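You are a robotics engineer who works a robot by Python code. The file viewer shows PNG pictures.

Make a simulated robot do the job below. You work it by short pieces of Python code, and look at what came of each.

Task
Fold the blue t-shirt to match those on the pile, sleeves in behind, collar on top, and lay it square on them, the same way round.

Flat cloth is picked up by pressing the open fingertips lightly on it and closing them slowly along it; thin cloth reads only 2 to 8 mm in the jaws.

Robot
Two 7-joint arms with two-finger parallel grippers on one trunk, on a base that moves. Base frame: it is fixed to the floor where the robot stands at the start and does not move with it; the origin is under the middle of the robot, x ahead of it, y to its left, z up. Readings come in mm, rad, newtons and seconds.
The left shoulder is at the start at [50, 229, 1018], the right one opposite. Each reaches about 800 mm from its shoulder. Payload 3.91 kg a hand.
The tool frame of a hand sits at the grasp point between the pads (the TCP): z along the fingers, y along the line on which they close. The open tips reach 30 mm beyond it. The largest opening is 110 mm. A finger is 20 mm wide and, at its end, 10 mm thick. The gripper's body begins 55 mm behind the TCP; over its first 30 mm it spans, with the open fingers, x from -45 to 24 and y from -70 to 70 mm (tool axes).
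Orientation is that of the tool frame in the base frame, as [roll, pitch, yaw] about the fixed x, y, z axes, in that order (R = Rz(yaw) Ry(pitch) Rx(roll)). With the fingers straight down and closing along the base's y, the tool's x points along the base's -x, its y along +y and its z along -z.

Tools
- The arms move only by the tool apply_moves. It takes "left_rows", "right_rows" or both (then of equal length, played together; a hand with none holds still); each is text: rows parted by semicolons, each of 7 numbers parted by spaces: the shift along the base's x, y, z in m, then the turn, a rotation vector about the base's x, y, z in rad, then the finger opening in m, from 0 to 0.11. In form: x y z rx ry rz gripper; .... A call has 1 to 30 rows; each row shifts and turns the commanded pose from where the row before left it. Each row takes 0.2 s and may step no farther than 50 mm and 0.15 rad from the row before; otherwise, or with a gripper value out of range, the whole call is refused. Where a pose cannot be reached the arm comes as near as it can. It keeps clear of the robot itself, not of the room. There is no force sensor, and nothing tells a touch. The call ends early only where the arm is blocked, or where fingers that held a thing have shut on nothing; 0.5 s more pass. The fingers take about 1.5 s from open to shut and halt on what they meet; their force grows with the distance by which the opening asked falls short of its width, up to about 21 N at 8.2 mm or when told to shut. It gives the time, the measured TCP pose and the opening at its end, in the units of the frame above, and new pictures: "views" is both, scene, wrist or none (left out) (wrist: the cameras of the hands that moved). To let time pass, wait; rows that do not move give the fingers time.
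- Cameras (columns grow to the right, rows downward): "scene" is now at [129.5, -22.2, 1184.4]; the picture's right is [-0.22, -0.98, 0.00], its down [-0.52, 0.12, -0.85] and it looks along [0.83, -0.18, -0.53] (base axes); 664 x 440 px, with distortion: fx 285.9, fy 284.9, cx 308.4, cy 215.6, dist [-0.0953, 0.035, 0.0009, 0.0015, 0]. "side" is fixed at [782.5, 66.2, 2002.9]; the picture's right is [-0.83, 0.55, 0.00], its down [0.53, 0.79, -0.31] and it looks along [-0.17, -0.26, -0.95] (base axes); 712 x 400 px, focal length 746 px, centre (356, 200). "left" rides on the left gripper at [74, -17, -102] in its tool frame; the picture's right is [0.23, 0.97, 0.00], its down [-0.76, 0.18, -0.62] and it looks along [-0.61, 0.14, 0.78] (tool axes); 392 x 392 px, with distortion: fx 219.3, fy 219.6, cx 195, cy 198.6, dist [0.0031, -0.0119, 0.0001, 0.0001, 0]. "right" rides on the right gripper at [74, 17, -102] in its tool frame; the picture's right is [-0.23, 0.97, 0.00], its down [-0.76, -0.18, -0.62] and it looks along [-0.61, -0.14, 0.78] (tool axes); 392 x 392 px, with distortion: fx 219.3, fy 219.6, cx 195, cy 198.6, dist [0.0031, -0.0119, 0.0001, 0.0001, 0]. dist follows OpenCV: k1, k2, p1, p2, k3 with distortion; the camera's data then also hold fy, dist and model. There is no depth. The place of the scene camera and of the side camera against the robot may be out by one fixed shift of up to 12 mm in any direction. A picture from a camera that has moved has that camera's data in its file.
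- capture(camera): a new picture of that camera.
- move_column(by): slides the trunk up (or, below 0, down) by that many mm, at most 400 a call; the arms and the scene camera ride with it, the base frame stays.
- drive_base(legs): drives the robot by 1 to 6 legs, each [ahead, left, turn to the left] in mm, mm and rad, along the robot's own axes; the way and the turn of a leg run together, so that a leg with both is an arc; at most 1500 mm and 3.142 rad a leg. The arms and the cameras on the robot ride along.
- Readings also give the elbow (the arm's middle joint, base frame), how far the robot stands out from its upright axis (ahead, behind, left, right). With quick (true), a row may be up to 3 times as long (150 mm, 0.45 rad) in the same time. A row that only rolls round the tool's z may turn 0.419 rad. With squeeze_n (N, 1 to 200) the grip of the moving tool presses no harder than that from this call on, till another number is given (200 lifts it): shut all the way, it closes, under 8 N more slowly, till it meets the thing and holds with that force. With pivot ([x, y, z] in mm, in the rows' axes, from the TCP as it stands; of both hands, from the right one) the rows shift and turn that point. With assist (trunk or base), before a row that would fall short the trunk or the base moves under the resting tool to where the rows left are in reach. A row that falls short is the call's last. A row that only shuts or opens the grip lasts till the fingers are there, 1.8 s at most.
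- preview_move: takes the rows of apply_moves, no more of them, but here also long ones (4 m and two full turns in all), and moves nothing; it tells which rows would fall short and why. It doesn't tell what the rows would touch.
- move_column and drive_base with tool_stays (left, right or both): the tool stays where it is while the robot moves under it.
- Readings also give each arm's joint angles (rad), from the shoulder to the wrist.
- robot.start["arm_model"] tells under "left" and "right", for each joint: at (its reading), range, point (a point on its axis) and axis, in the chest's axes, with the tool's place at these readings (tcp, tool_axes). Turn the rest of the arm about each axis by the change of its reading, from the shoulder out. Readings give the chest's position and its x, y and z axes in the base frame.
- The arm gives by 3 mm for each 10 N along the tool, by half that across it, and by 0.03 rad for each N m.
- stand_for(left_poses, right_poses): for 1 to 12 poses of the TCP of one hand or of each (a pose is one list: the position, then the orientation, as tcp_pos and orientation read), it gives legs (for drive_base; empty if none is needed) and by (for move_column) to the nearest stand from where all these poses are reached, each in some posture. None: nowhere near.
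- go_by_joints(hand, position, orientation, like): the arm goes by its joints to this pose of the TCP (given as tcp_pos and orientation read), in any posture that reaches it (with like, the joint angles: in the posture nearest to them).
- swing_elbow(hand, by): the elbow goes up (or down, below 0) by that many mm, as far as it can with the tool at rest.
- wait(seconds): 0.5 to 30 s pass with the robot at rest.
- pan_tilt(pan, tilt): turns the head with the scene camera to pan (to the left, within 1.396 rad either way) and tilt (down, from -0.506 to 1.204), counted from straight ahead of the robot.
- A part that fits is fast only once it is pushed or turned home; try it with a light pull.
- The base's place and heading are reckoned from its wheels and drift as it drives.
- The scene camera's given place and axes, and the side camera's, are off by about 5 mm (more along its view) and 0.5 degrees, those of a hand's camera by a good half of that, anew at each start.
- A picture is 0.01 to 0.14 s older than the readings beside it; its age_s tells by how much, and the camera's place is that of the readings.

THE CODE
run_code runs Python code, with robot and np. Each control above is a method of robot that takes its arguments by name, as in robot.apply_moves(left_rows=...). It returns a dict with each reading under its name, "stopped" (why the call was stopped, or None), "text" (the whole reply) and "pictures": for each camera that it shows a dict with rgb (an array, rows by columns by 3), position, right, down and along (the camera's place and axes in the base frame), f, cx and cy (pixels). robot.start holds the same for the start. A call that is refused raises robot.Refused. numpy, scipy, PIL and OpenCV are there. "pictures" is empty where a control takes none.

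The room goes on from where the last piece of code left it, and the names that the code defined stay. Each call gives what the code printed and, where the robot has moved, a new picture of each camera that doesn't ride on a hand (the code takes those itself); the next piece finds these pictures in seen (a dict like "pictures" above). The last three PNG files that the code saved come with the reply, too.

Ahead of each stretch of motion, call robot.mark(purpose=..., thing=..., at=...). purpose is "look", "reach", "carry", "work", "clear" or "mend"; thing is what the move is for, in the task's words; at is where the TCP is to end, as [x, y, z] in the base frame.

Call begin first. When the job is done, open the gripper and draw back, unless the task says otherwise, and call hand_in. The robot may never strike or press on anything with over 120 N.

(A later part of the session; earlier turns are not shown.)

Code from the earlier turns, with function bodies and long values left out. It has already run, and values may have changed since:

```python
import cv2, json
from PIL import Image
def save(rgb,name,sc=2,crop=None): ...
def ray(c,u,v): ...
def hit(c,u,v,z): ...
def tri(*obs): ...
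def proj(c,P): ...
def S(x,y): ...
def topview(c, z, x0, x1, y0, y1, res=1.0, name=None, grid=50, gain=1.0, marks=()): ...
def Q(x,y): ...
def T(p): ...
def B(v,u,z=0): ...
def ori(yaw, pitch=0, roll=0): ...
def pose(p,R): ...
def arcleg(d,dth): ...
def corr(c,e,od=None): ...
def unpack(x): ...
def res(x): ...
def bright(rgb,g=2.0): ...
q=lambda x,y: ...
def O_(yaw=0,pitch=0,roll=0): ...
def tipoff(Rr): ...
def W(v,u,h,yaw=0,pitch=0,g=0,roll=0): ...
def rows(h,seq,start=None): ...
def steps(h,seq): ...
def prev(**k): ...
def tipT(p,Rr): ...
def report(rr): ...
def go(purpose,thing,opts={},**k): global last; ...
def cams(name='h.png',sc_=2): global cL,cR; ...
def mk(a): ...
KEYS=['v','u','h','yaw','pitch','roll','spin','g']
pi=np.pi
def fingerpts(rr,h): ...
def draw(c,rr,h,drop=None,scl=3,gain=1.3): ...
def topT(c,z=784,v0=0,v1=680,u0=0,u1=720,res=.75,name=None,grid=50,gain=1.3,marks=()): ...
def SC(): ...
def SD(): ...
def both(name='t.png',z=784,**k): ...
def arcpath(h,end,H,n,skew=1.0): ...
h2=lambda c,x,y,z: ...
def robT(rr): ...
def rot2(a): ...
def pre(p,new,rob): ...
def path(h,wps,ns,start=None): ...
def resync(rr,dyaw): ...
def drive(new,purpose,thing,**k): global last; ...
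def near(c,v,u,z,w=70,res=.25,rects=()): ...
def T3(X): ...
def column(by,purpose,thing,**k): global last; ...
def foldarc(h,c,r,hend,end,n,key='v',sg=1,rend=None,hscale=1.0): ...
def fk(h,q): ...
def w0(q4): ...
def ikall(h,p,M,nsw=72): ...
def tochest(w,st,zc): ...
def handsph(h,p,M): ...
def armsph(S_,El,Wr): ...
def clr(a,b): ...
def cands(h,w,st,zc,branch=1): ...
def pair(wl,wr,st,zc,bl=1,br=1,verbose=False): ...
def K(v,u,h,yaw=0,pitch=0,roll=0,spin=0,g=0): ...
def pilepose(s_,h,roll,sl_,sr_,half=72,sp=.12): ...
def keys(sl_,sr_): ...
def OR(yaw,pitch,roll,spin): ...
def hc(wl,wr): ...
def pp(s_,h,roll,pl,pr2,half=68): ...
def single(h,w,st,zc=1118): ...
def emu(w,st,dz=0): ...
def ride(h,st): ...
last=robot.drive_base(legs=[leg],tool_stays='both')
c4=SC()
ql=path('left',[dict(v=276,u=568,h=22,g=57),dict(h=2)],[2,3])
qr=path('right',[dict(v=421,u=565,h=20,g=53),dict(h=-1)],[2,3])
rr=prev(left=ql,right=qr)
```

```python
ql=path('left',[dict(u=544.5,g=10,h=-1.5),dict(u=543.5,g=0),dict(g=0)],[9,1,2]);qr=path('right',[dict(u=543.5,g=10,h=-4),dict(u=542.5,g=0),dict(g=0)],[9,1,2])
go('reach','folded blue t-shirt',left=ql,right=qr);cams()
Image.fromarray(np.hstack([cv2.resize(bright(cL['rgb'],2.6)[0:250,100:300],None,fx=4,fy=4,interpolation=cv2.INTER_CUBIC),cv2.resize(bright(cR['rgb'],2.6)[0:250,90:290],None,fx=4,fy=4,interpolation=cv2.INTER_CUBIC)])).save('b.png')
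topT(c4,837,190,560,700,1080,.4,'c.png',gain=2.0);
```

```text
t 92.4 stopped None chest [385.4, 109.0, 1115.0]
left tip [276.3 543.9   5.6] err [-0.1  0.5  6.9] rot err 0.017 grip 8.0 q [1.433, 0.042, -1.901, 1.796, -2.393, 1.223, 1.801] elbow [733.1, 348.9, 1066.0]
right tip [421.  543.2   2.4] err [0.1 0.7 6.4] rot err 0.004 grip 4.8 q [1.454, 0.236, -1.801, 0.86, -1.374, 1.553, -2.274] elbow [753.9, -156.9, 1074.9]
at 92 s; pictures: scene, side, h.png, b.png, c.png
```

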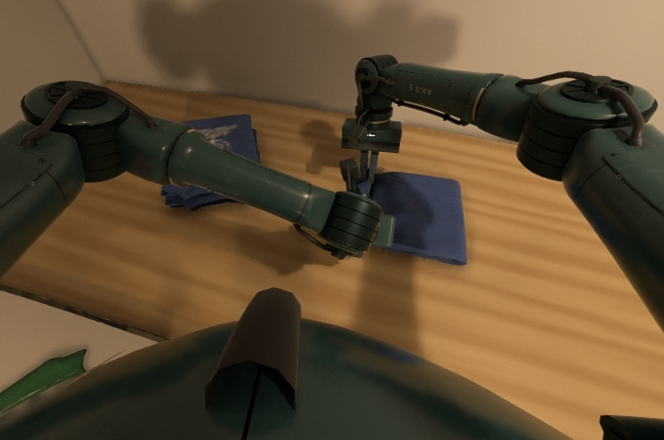

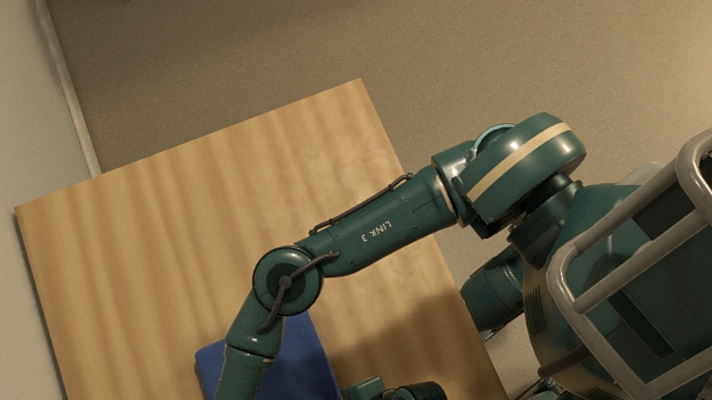

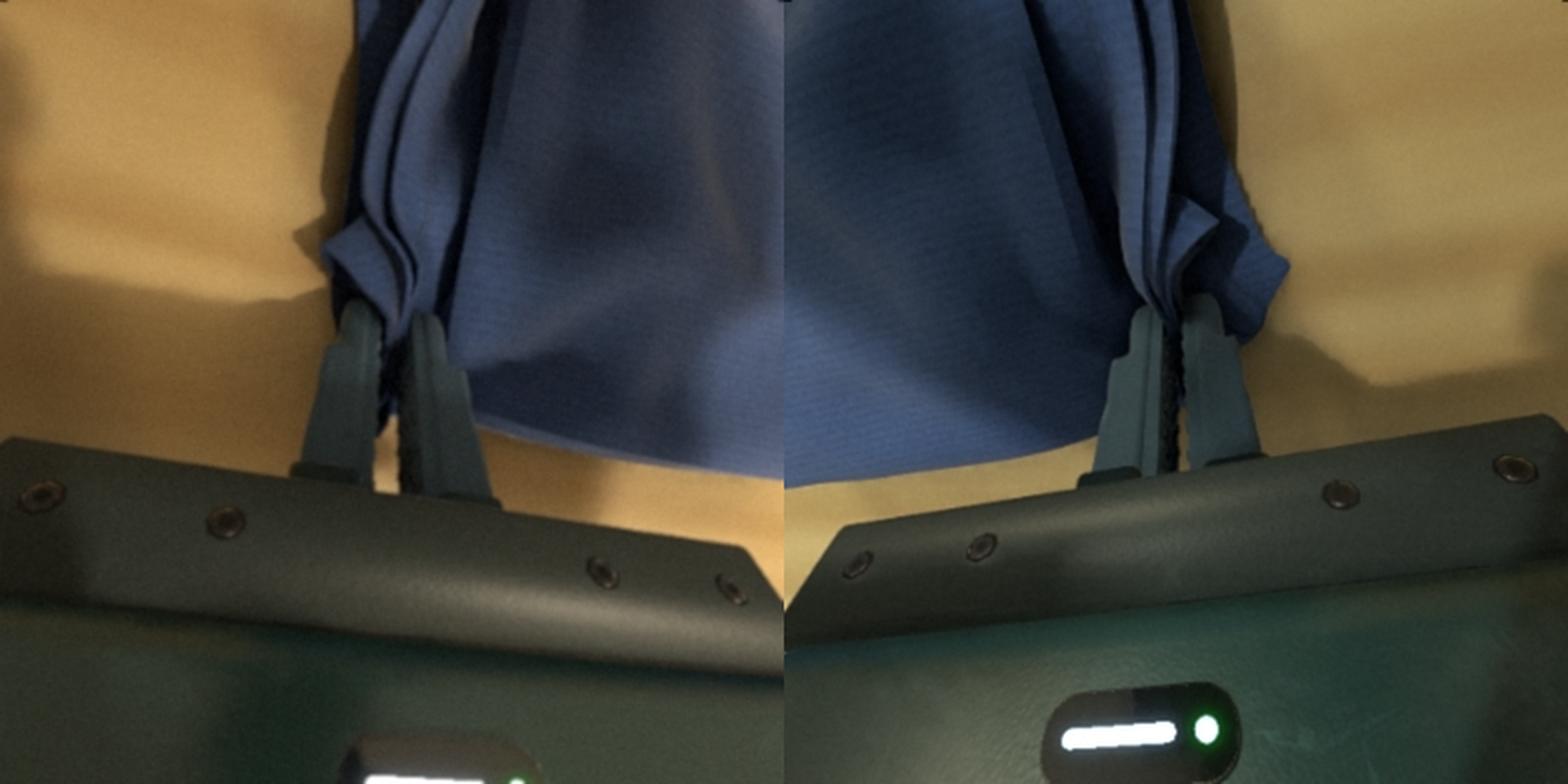

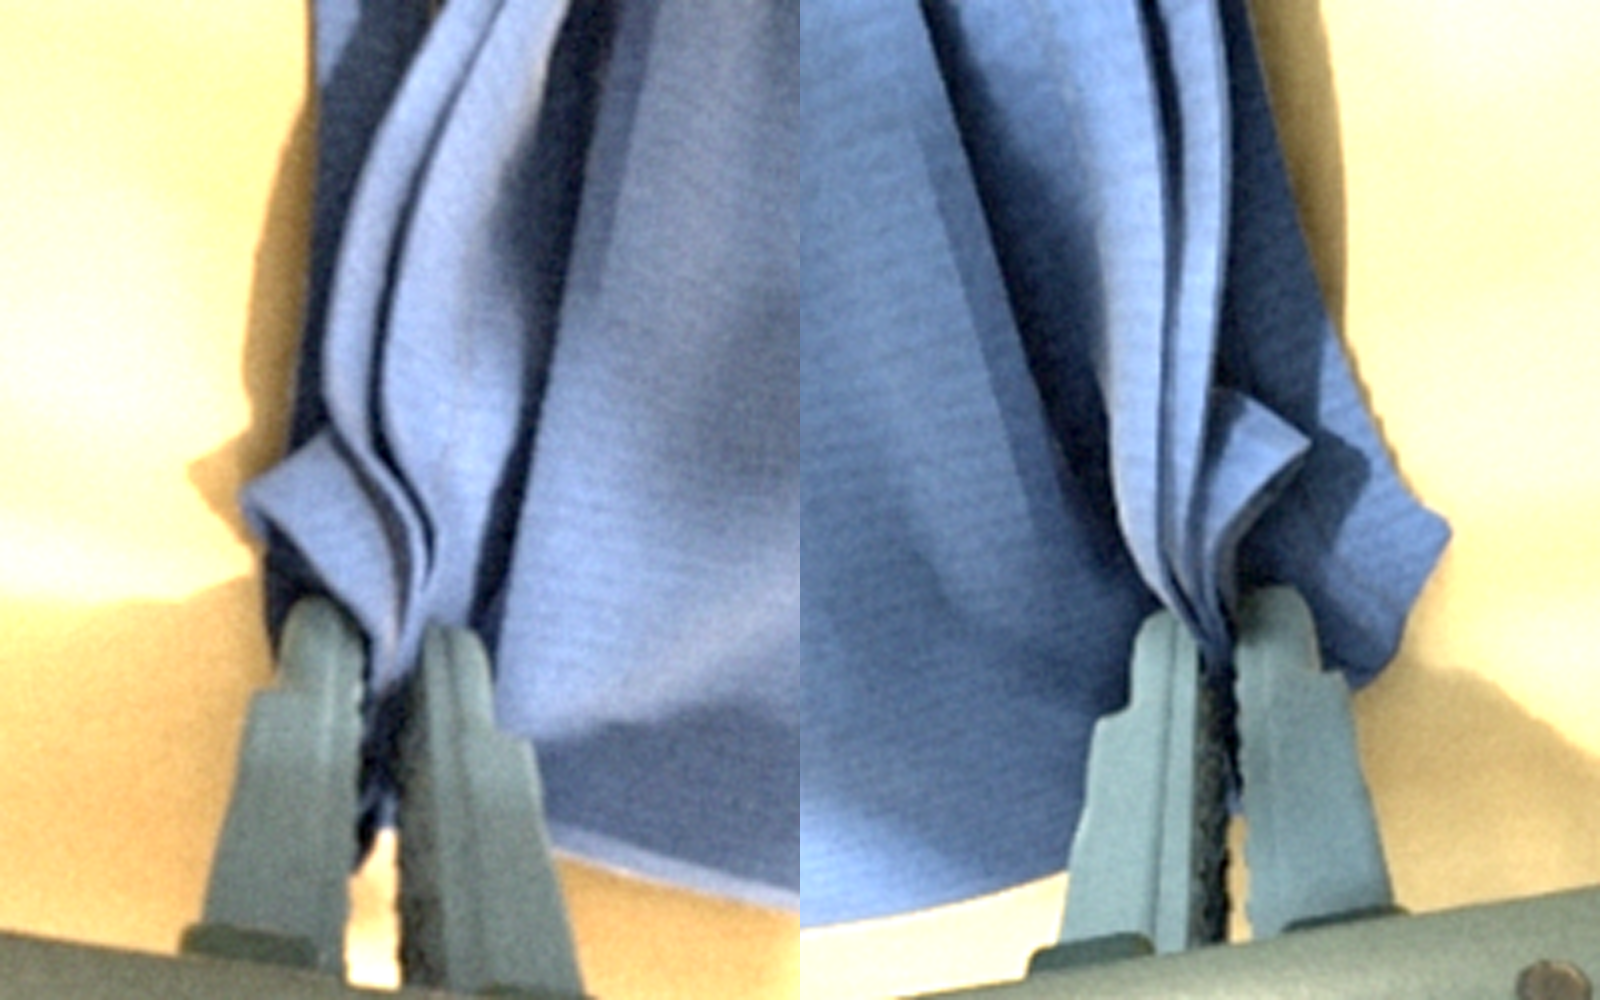

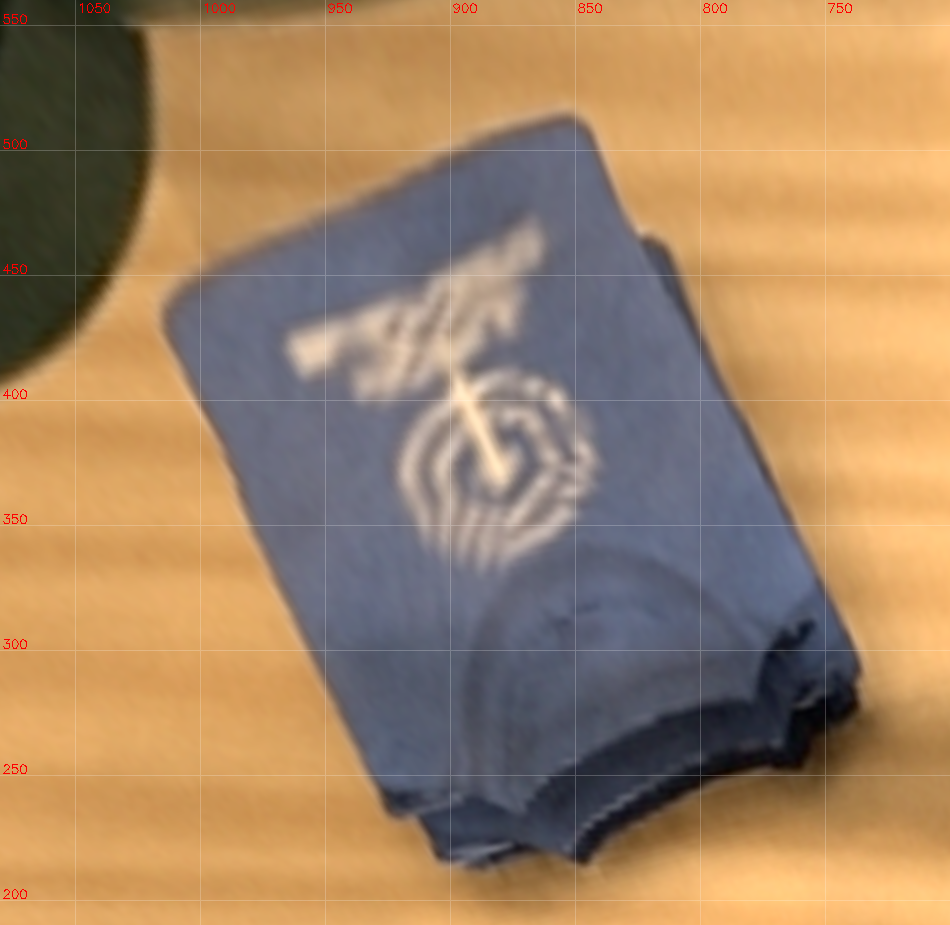

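```python
ql=path('left',[dict(h=10,pitch=.6),dict(h=22,pitch=.68)],[3,4])
qr=path('right',[dict(u=553,h=8,g=26),dict(v=412,u=562,h=22,g=60,pitch=0,roll=-.125)],[3,4])
print([hc(a,b) for a,b in zip(ql,qr)])
rr=prev(left=ql,right=qr)
def zoom2(name='b.png'): Image.fromarray(np.hstack([cv2.resize(bright(cL['rgb'],2.6)[0:250,100:300],None,fx=4,fy=4,interpolation=cv2.INTER_CUBIC),cv2.resize(bright(cR['rgb'],2.6)[0:250,90:290],None,fx=4,fy=4,interpolation=cv2.INTER_CUBIC)])).save(name)
if 'every row' in rr['text']:
    go('mend','folded blue t-shirt',right=qr,left=ql);cams();zoom2()
    Image.fromarray(near(cR,385,555,784,90,.22,fingerpts(last,'right'))).save('c.png')
```

```text
[46, 49, 52, 46, 40, 37, 34]
{'left': (np.float64(4.0), 0.02), 'right': (np.float64(5.7), 0.063)}
every row is in reach
t 94.3 stopped None chest [387.3, 108.3, 1118.0]
left tip [276.1 543.4  22.2] err [-0.  -0.1  0.2] rot err 0.004 grip 6.2 q [1.447, 0.035, -1.927, 1.868, -2.525, 1.297, 1.906] elbow [733.1, 346.1, 1073.0]
right tip [412.4 561.8  22.7] err [ 0.3 -0.3  0.7] rot err 0.003 grip 60.0 q [1.541, 0.305, -1.854, 1.189, -1.541, 1.403, -2.016] elbow [751.9, -179.0, 1103.1]
at 94 s; pictures: scene, side, h.png, b.png, c.png
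```

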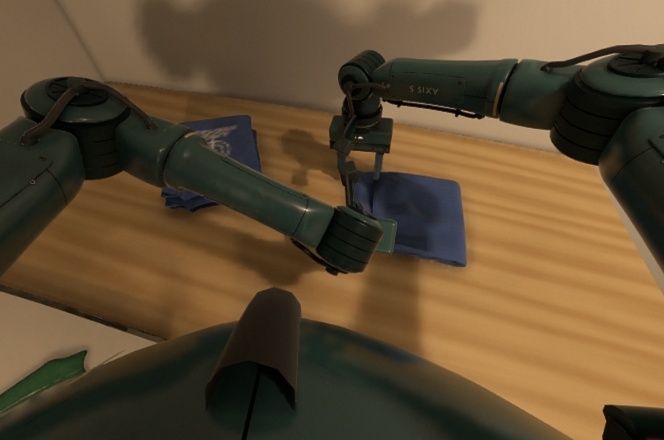

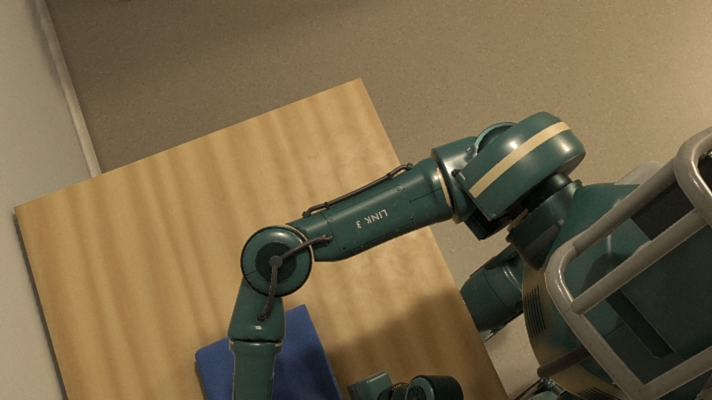

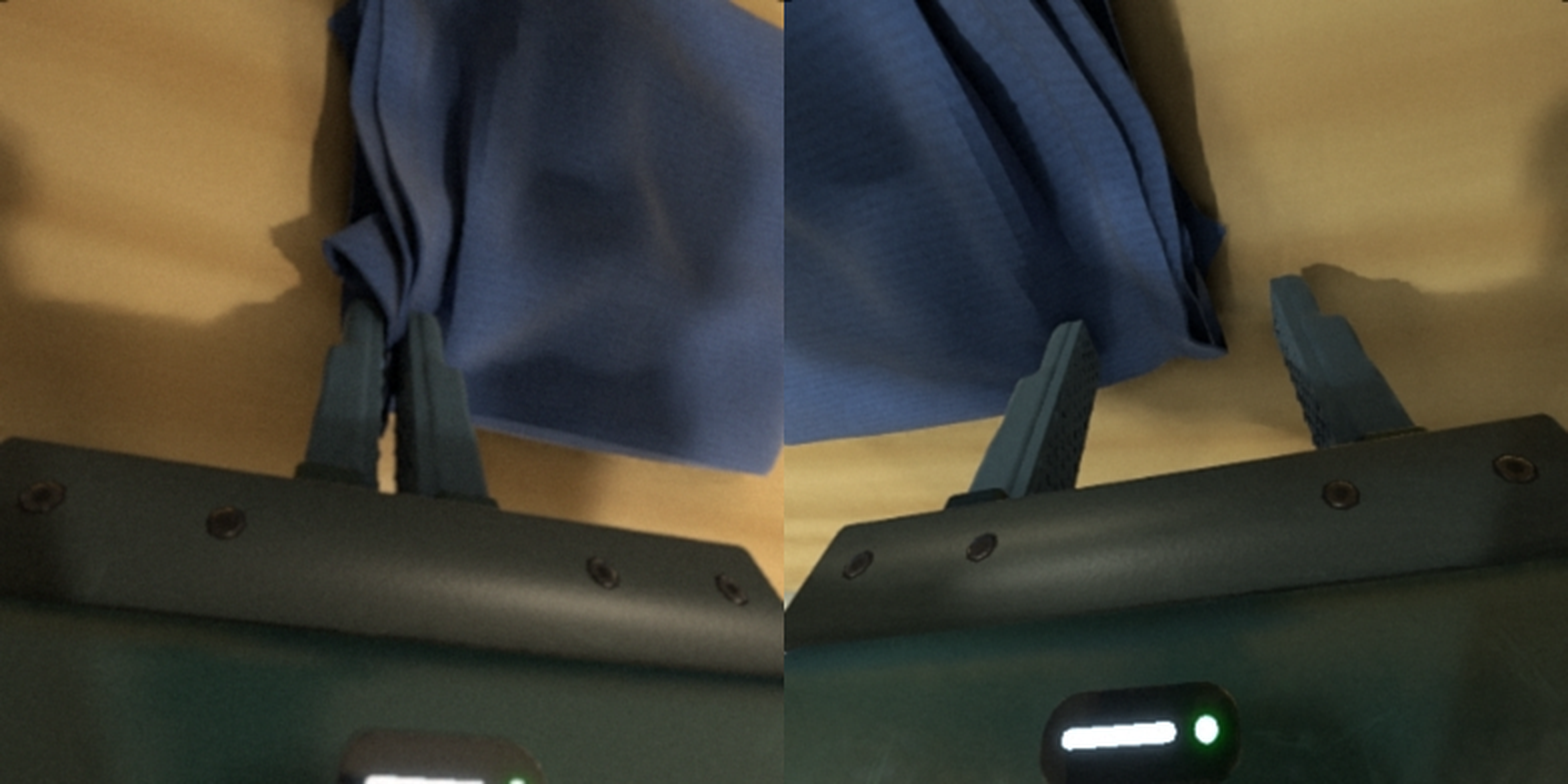

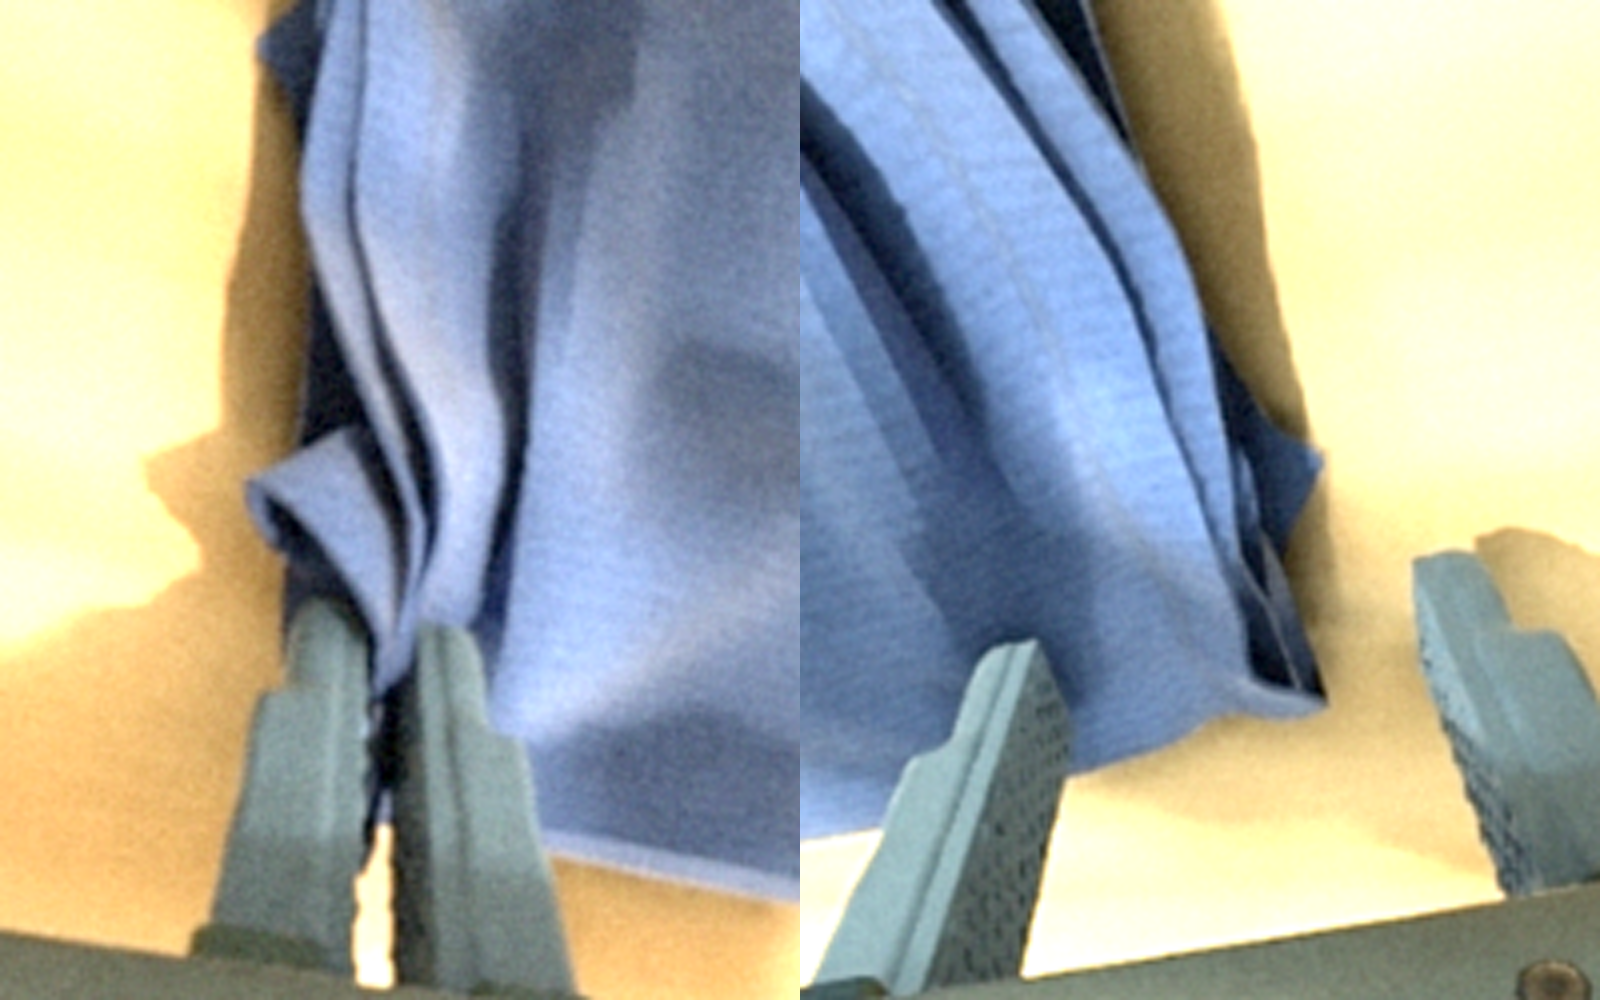

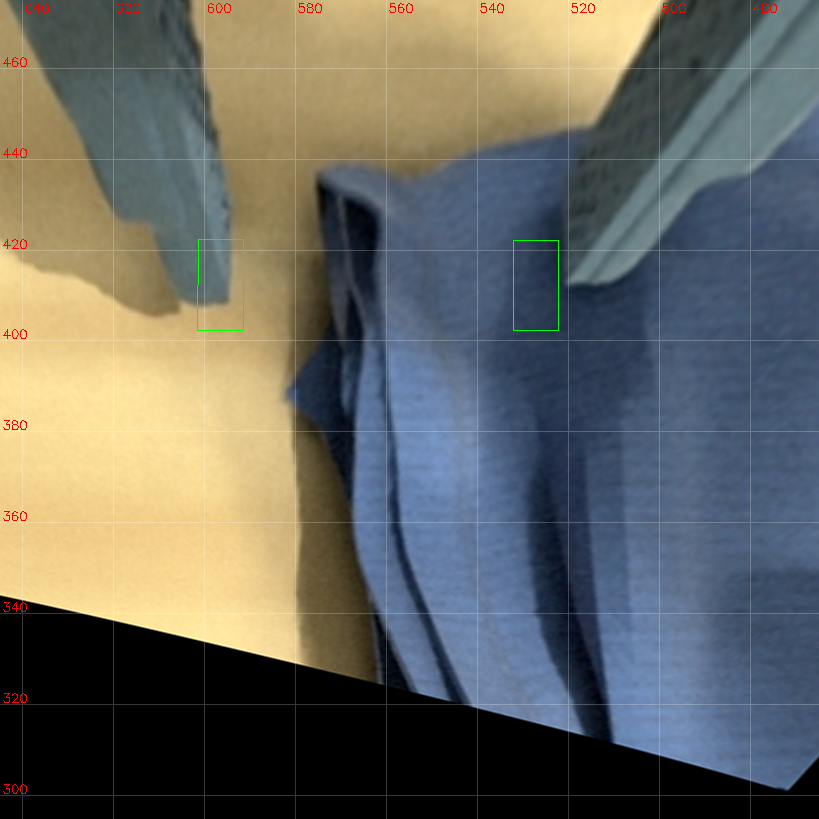

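```python
ql=path('left',[dict(v=280,u=546,h=7,pitch=.6)],[3])
qr=path('right',[dict(v=411,u=559,h=16,pitch=-.05)],[3])
print([hc(a,b) for a,b in zip(ql,qr)])
rr=prev(left=ql,right=qr)
if 'every row' in rr['text']:
    go('mend','folded blue t-shirt',right=qr,left=ql);cams();zoom2()
    Image.fromarray(near(cR,385,555,782,60,.15,fingerpts(last,'right'))).save('c.png')
```

```text
[28, 22, 16]
{'left': (np.float64(5.3), 0.027), 'right': (np.float64(2.4), 0.017)}
every row is in reach
t 98.3 stopped None chest [386.8, 108.4, 1118.1]
left tip [279.9 545.3   9.2] err [-0.3 -0.6  2.1] rot err 0.005 grip 6.6 q [1.433, 0.045, -1.915, 1.81, -2.443, 1.232, 1.829] elbow [732.9, 348.9, 1069.0]
right tip [410.8 558.5  16.1] err [-0.3 -0.4  0.1] rot err 0.003 grip 60.0 q [1.52, 0.3, -1.845, 1.152, -1.51, 1.422, -2.051] elbow [751.8, -177.1, 1097.9]
at 98 s; pictures: scene, side, h.png, b.png, c.png
```

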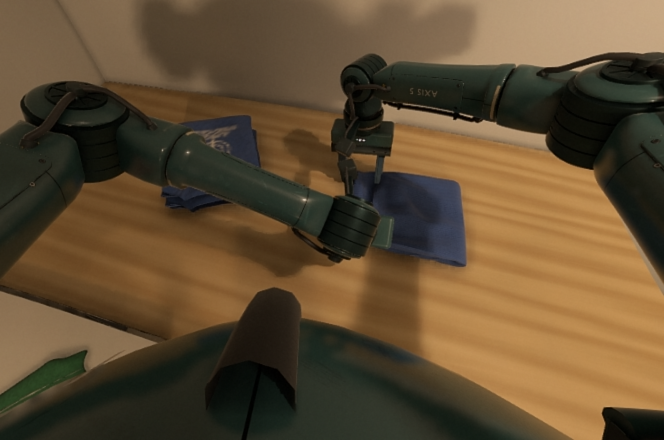

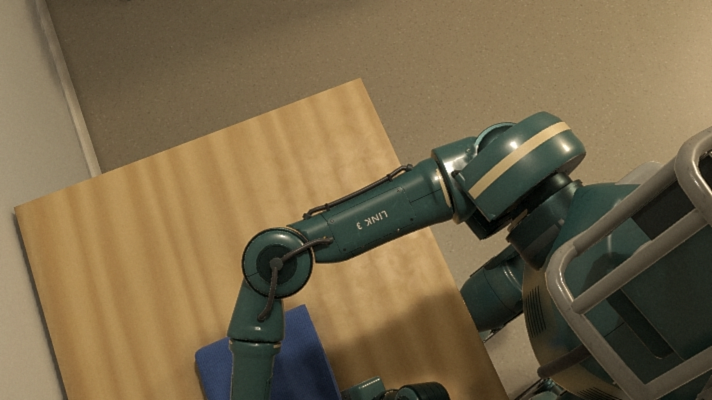

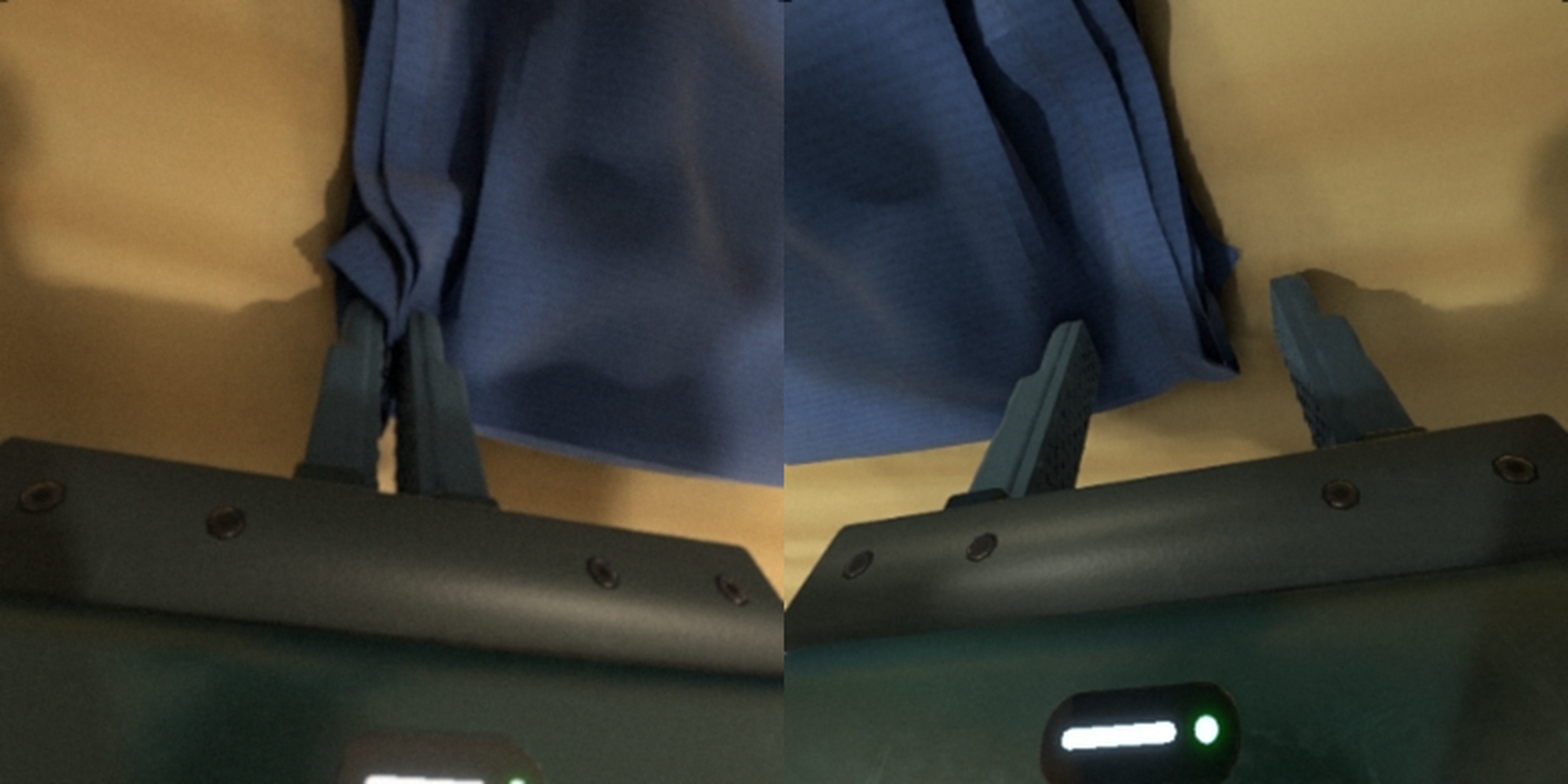

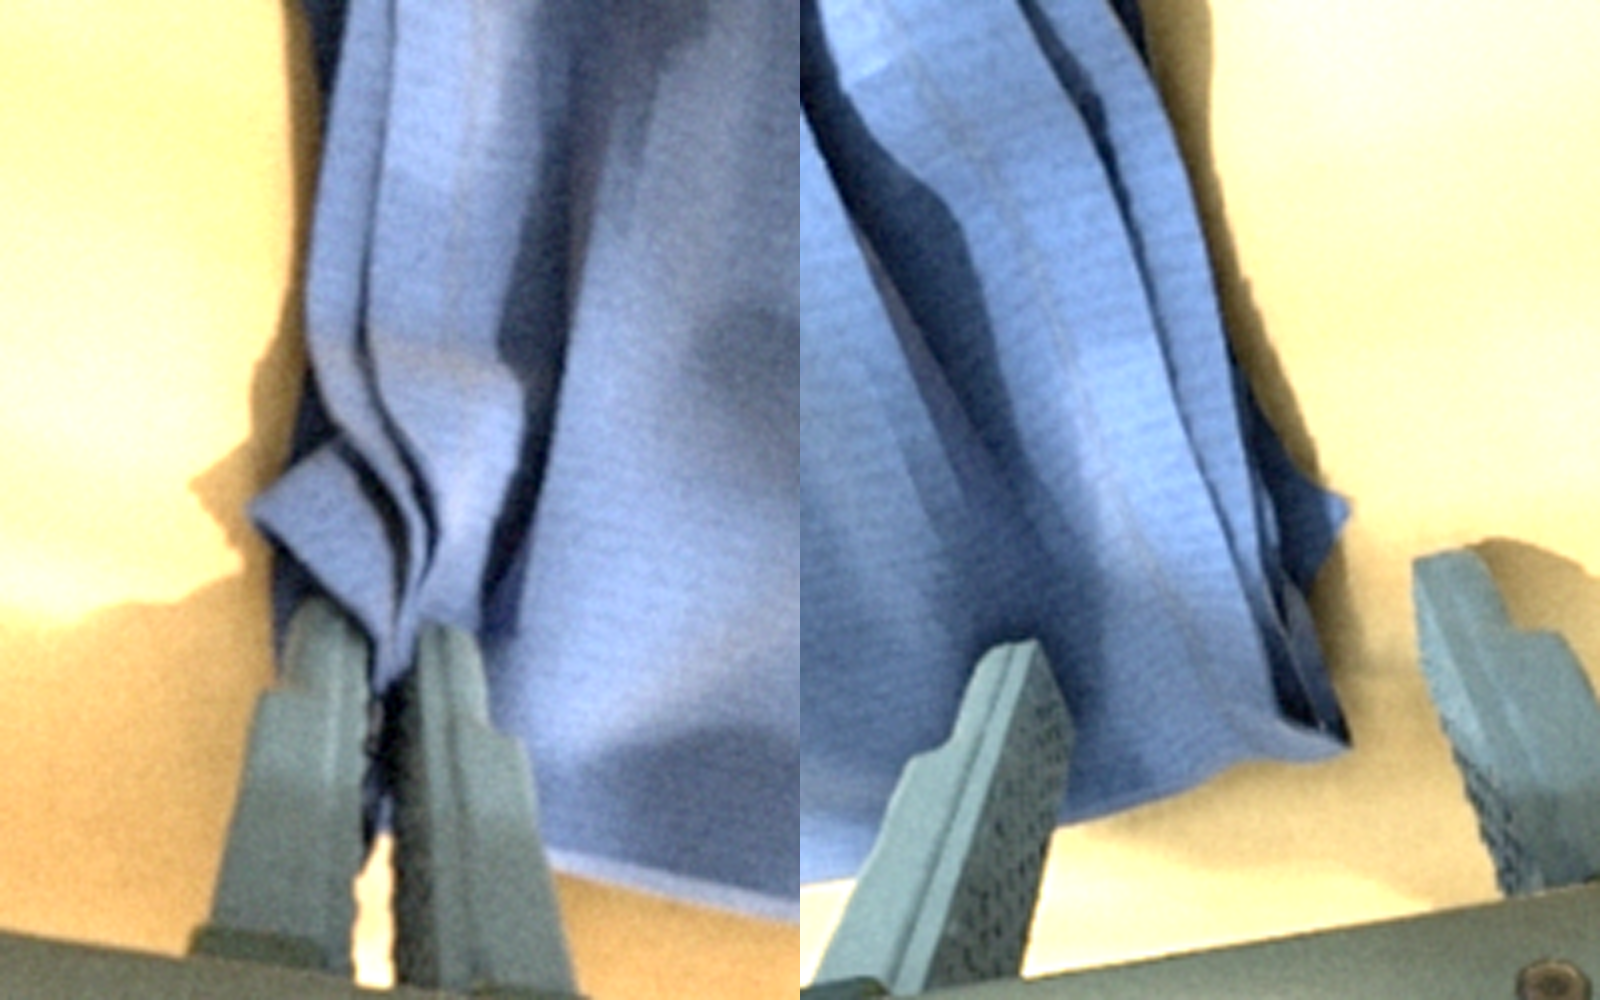

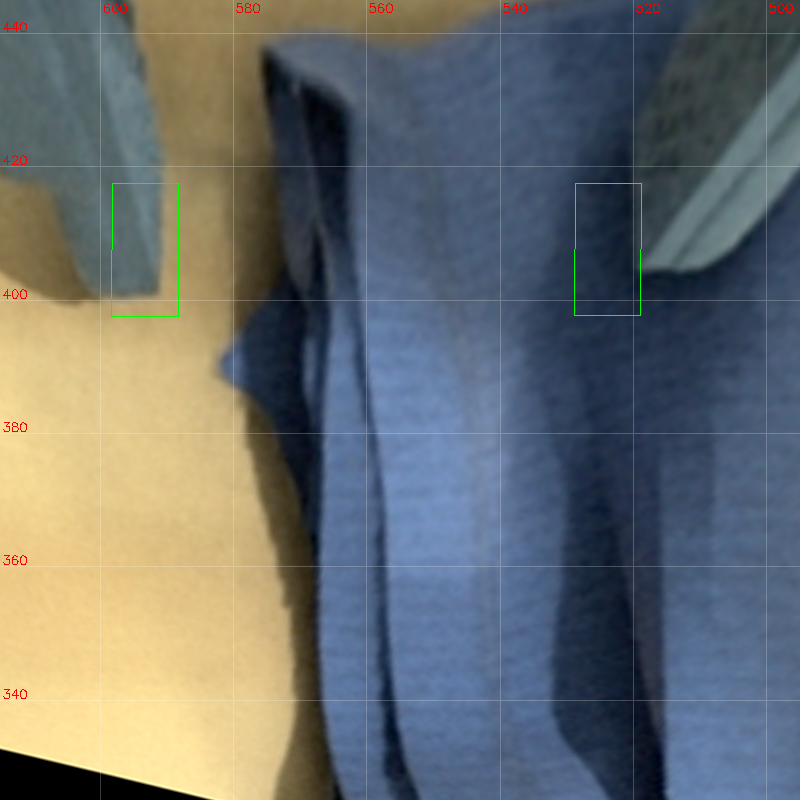

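```python
def closing(v,uN,g0,pitch,tab,diff=8.5,press=3.5,n=10,tmax=.38,gend=9):
    o=[]
    for g in np.linspace(g0,gend,n+1):
        t=min(tmax,np.arcsin(diff/(g+10)));o.append(K(v,uN+g/2*np.cos(t),tab+(g/2+10)*np.sin(t)-press,0,pitch,-t,0,g))
    return o
for pl,vl,rl in[(.6,280,-.12),(.72,279,-.12),(.72,279,.05),(.8,279,0)]:
  for pr2,vr in[(-.06,402),(-.12,406),(-.2,406)]:
    q_=closing(vr,527,60,pr2,-2);wl=K(vl,545,9,0,pl,rl,pi)
    print(pl,rl,pr2,vr,[hc(wl,w) for w in q_[::2]])
```

```text
0.6 -0.12 -0.06 402 [14, 14, 15, 16, 18, 23]
0.6 -0.12 -0.12 406 [20, 20, 21, 21, 24, 28]
0.6 -0.12 -0.2 406 [28, 28, 28, 29, 31, 34]
0.72 -0.12 -0.06 402 [32, 32, 32, 33, 35, 39]
0.72 -0.12 -0.12 406 [39, 39, 39, 40, 42, 45]
0.72 -0.12 -0.2 406 [47, 47, 47, 48, 49, 52]
0.72 0.05 -0.06 402 [40, 40, 40, 41, 44, 49]
0.72 0.05 -0.12 406 [47, 46, 46, 47, 51, 55]
0.72 0.05 -0.2 406 [54, 54, 54, 55, 58, 62]
0.8 0 -0.06 402 [48, 47, 47, 48, 51, 55]
0.8 0 -0.12 406 [55, 54, 54, 55, 58, 62]
0.8 0 -0.2 406 [63, 63, 63, 63, 66, 69]
at 98 s; pictures: none, as the robot has not moved
```

```python
q_=closing(402,527,60,-.06,-2)
a0=dict(zip(KEYS,q_[0]['a']))
qr=path('right',[dict(a0,h=8),a0],[2,2])+q_[1:];e_=dict(zip(KEYS,q_[-1]['a']))
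qr+=path('right',[dict(g=0,u=e_['u']-.5),dict(g=0)],[1,2],qr[-1])
ql=path('left',[dict(v=280,h=10,pitch=.72,roll=-.05),dict(h=10)],[2,len(qr)-2])
print([hc(a,b) for a,b in zip(ql,qr)]);print(np.array([w['a'] for w in qr]).round(2)[:,[0,1,2,5,7]].tolist())
rr=prev(left=ql,right=qr)
if 'every row' in rr['text']:
    go('mend','folded blue t-shirt',right=qr,left=ql);cams();zoom2()
```

```text
[22, 31, 32, 34, 34, 34, 34, 34, 34, 35, 36, 38, 41, 42, 42, 42, 42]
[[404.81, 557.47, 12.08, -0.12, 60.0], [402.0, 556.78, 8.0, -0.12, 60.0], [402.0, 556.78, 3.76, -0.12, 60.0], [402.0, 556.78, -0.64, -0.12, 60.0], [402.0, 554.21, -0.6, -0.13, 54.9], [402.0, 551.65, -0.54, -0.14, 49.8], [402.0, 549.08, -0.47, -0.16, 44.7], [402.0, 546.51, -0.39, -0.17, 39.6], [402.0, 543.93, -0.29, -0.19, 34.5], [402.0, 541.35, -0.17, -0.22, 29.4], [402.0, 538.77, -0.01, -0.25, 24.3], [402.0, 536.18, 0.21, -0.3, 19.2], [402.0, 533.6, 0.51, -0.36, 14.1], [402.0, 531.18, -0.12, -0.38, 9.0], [402.0, 530.68, -0.12, -0.38, 0.0], [402.0, 530.68, -0.12, -0.38, 0.0], [402.0, 530.68, -0.12, -0.38, 0.0]]
{'left': (np.float64(2.6), 0.069), 'right': (np.float64(7.6), 0.065)}
every row is in reach
t 102.2 stopped None chest [386.5, 108.4, 1118.0]
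left tip [279.5 546.   10.7] err [-0.5  0.2  0.7] rot err 0.005 grip 6.6 q [1.429, -0.009, -1.965, 1.829, -2.566, 1.344, 1.904] elbow [732.2, 333.0, 1067.1]
right tip [401.4 531.2   4. ] err [-0.4  0.6  4.1] rot err 0.002 grip 8.0 q [1.511, 0.199, -1.941, 1.07, -1.552, 1.576, -2.012] elbow [756.0, -146.1, 1092.0]
at 102 s; pictures: scene, side, h.png, b.png
```

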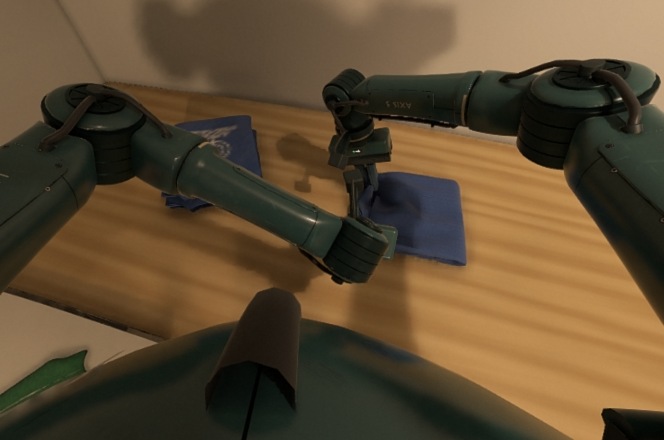

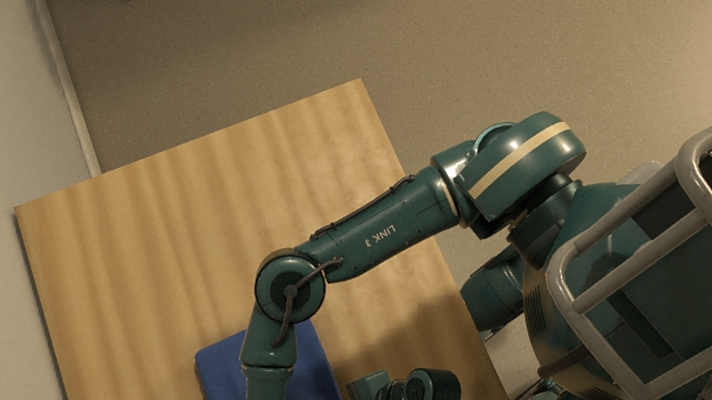

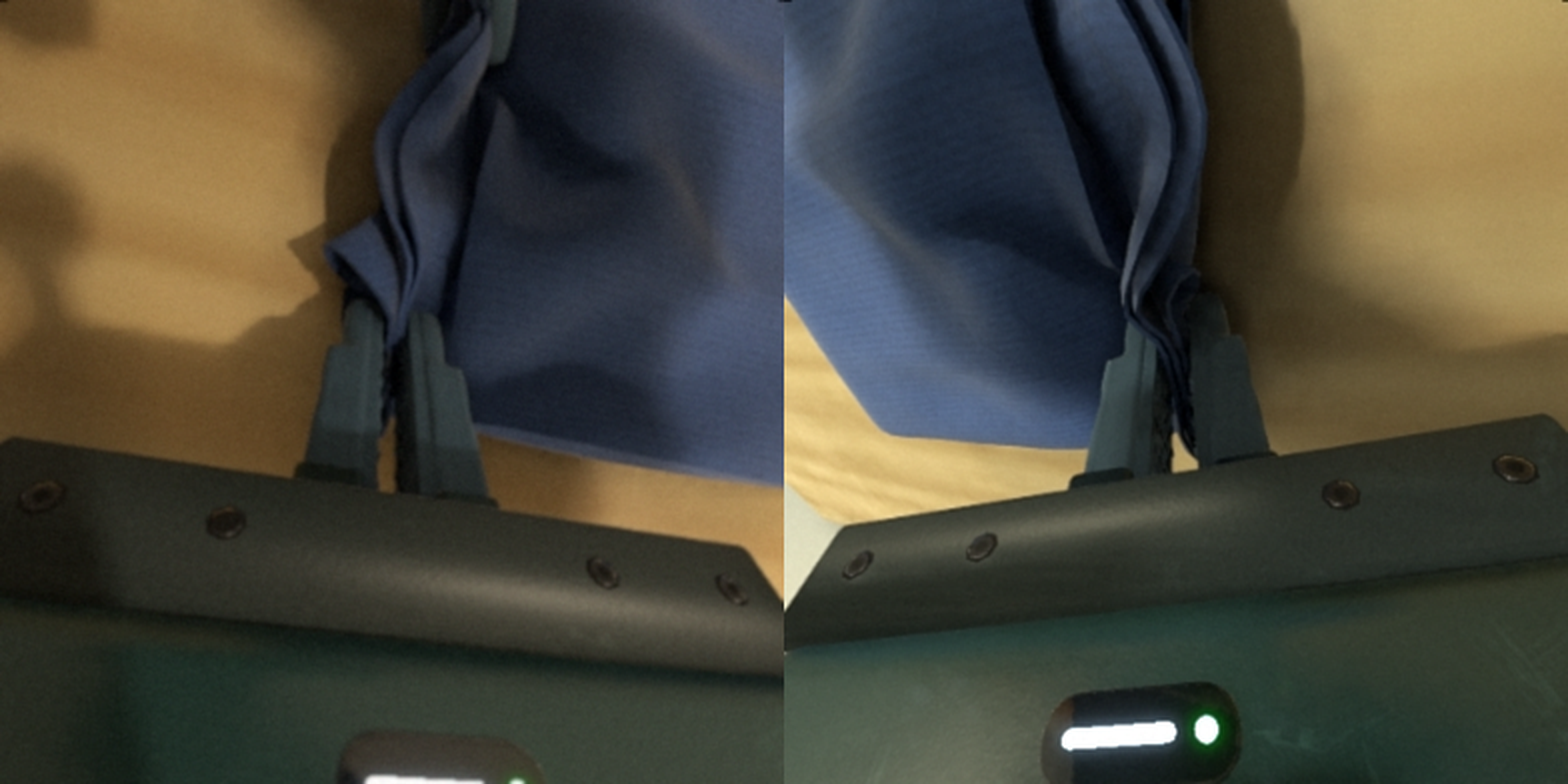

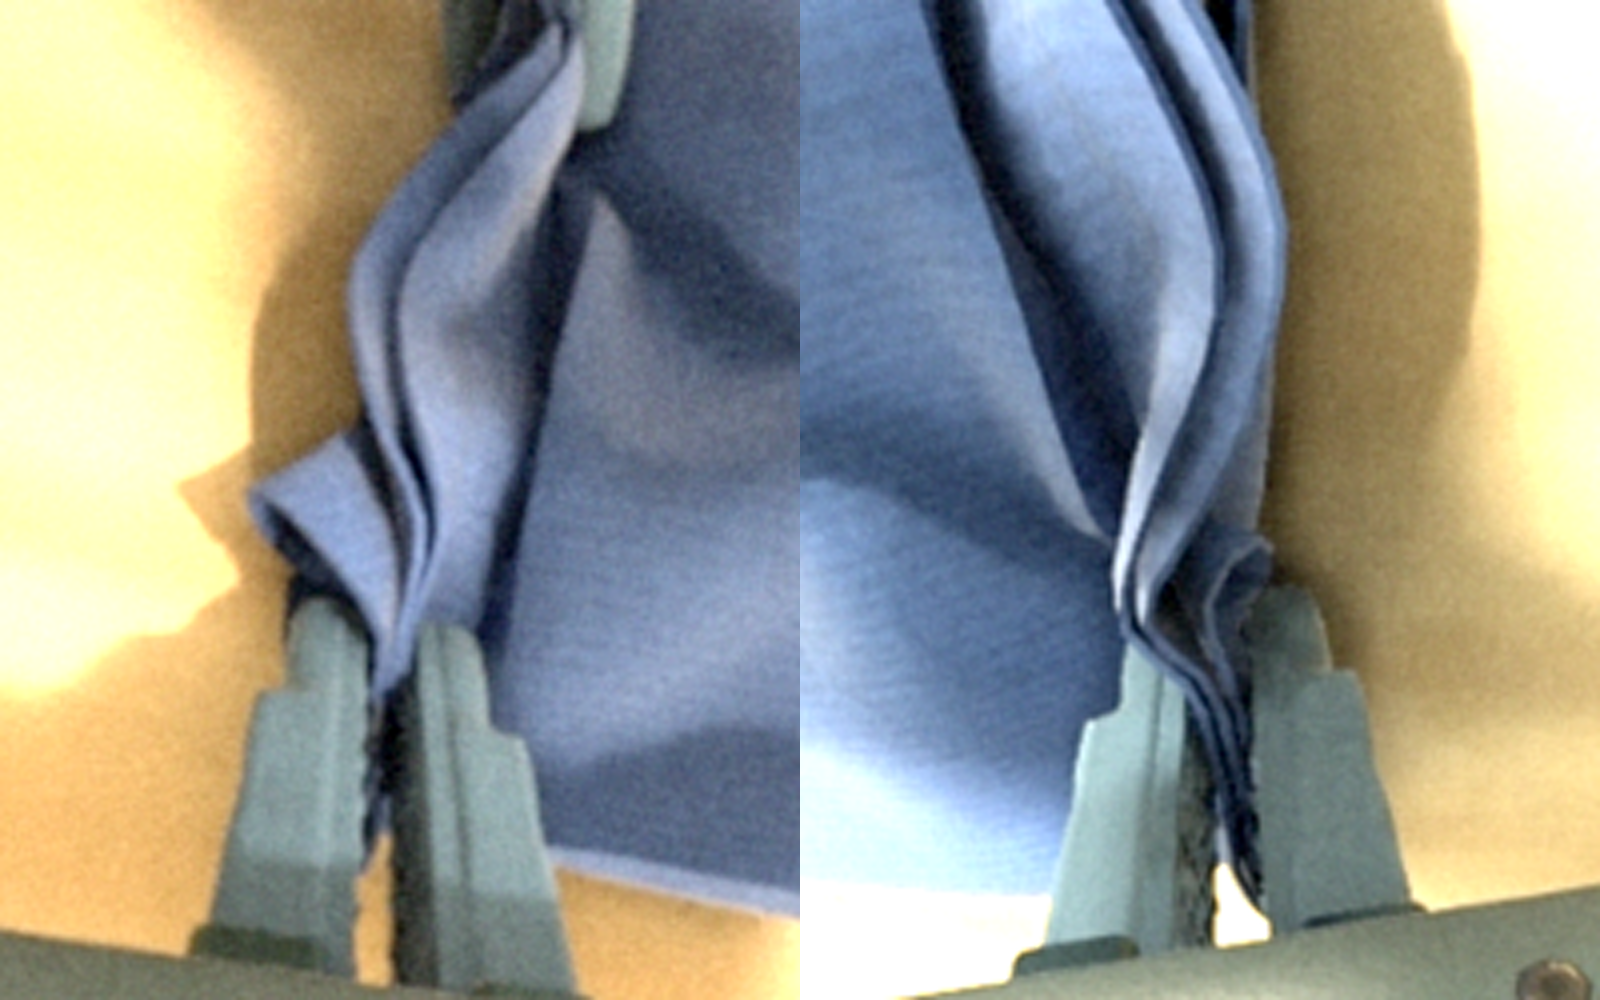

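```python
ql=path('left',[dict(v=279,u=530,h=70,roll=-.15,pitch=.68),dict(u=505,h=160,roll=-.1),dict(u=515,h=235,roll=.05),dict(u=560,h=285,roll=.25)],[4,4,4,3])
qr=path('right',[dict(v=402,u=519,h=62,roll=-.35,pitch=-.1),dict(u=499,h=149,roll=-.2),dict(u=514,h=222,roll=.05),dict(u=560,h=272,roll=.25)],[4,4,4,3])
print([hc(a,b) for a,b in zip(ql,qr)])
rr=prev(left=ql,right=qr)
if 'every row' in rr['text']:
    go('carry','folded blue t-shirt',left=ql,right=qr);cams()
    save(bright(robot.capture(camera='scene')['pictures']['scene']['rgb'],2.2),'a.png',4,(230,20,520,300))
```

```text
[39, 37, 34, 32, 31, 31, 30, 30, 29, 29, 29, 29, 29, 29, 29]
{'left': (np.float64(25.2), 0.067), 'right': (np.float64(24.3), 0.067)}
every row is in reach
t 106.2 stopped None chest [386.9, 108.3, 1116.4]
left tip [279.  559.9 284.8] err [-0.  -0.1 -0.2] rot err 0.005 grip 6.2 q [1.991, -0.054, -1.515, 1.756, -1.843, 1.728, 1.44] elbow [709.1, 317.0, 1243.0]
right tip [401.8 560.  272.4] err [-0.1  0.   0.4] rot err 0.004 grip 6.8 q [1.866, 0.532, -1.566, 1.293, -1.154, 1.625, -2.105] elbow [719.0, -244.9, 1197.2]
at 107 s; pictures: scene, side, h.png, a.png
```

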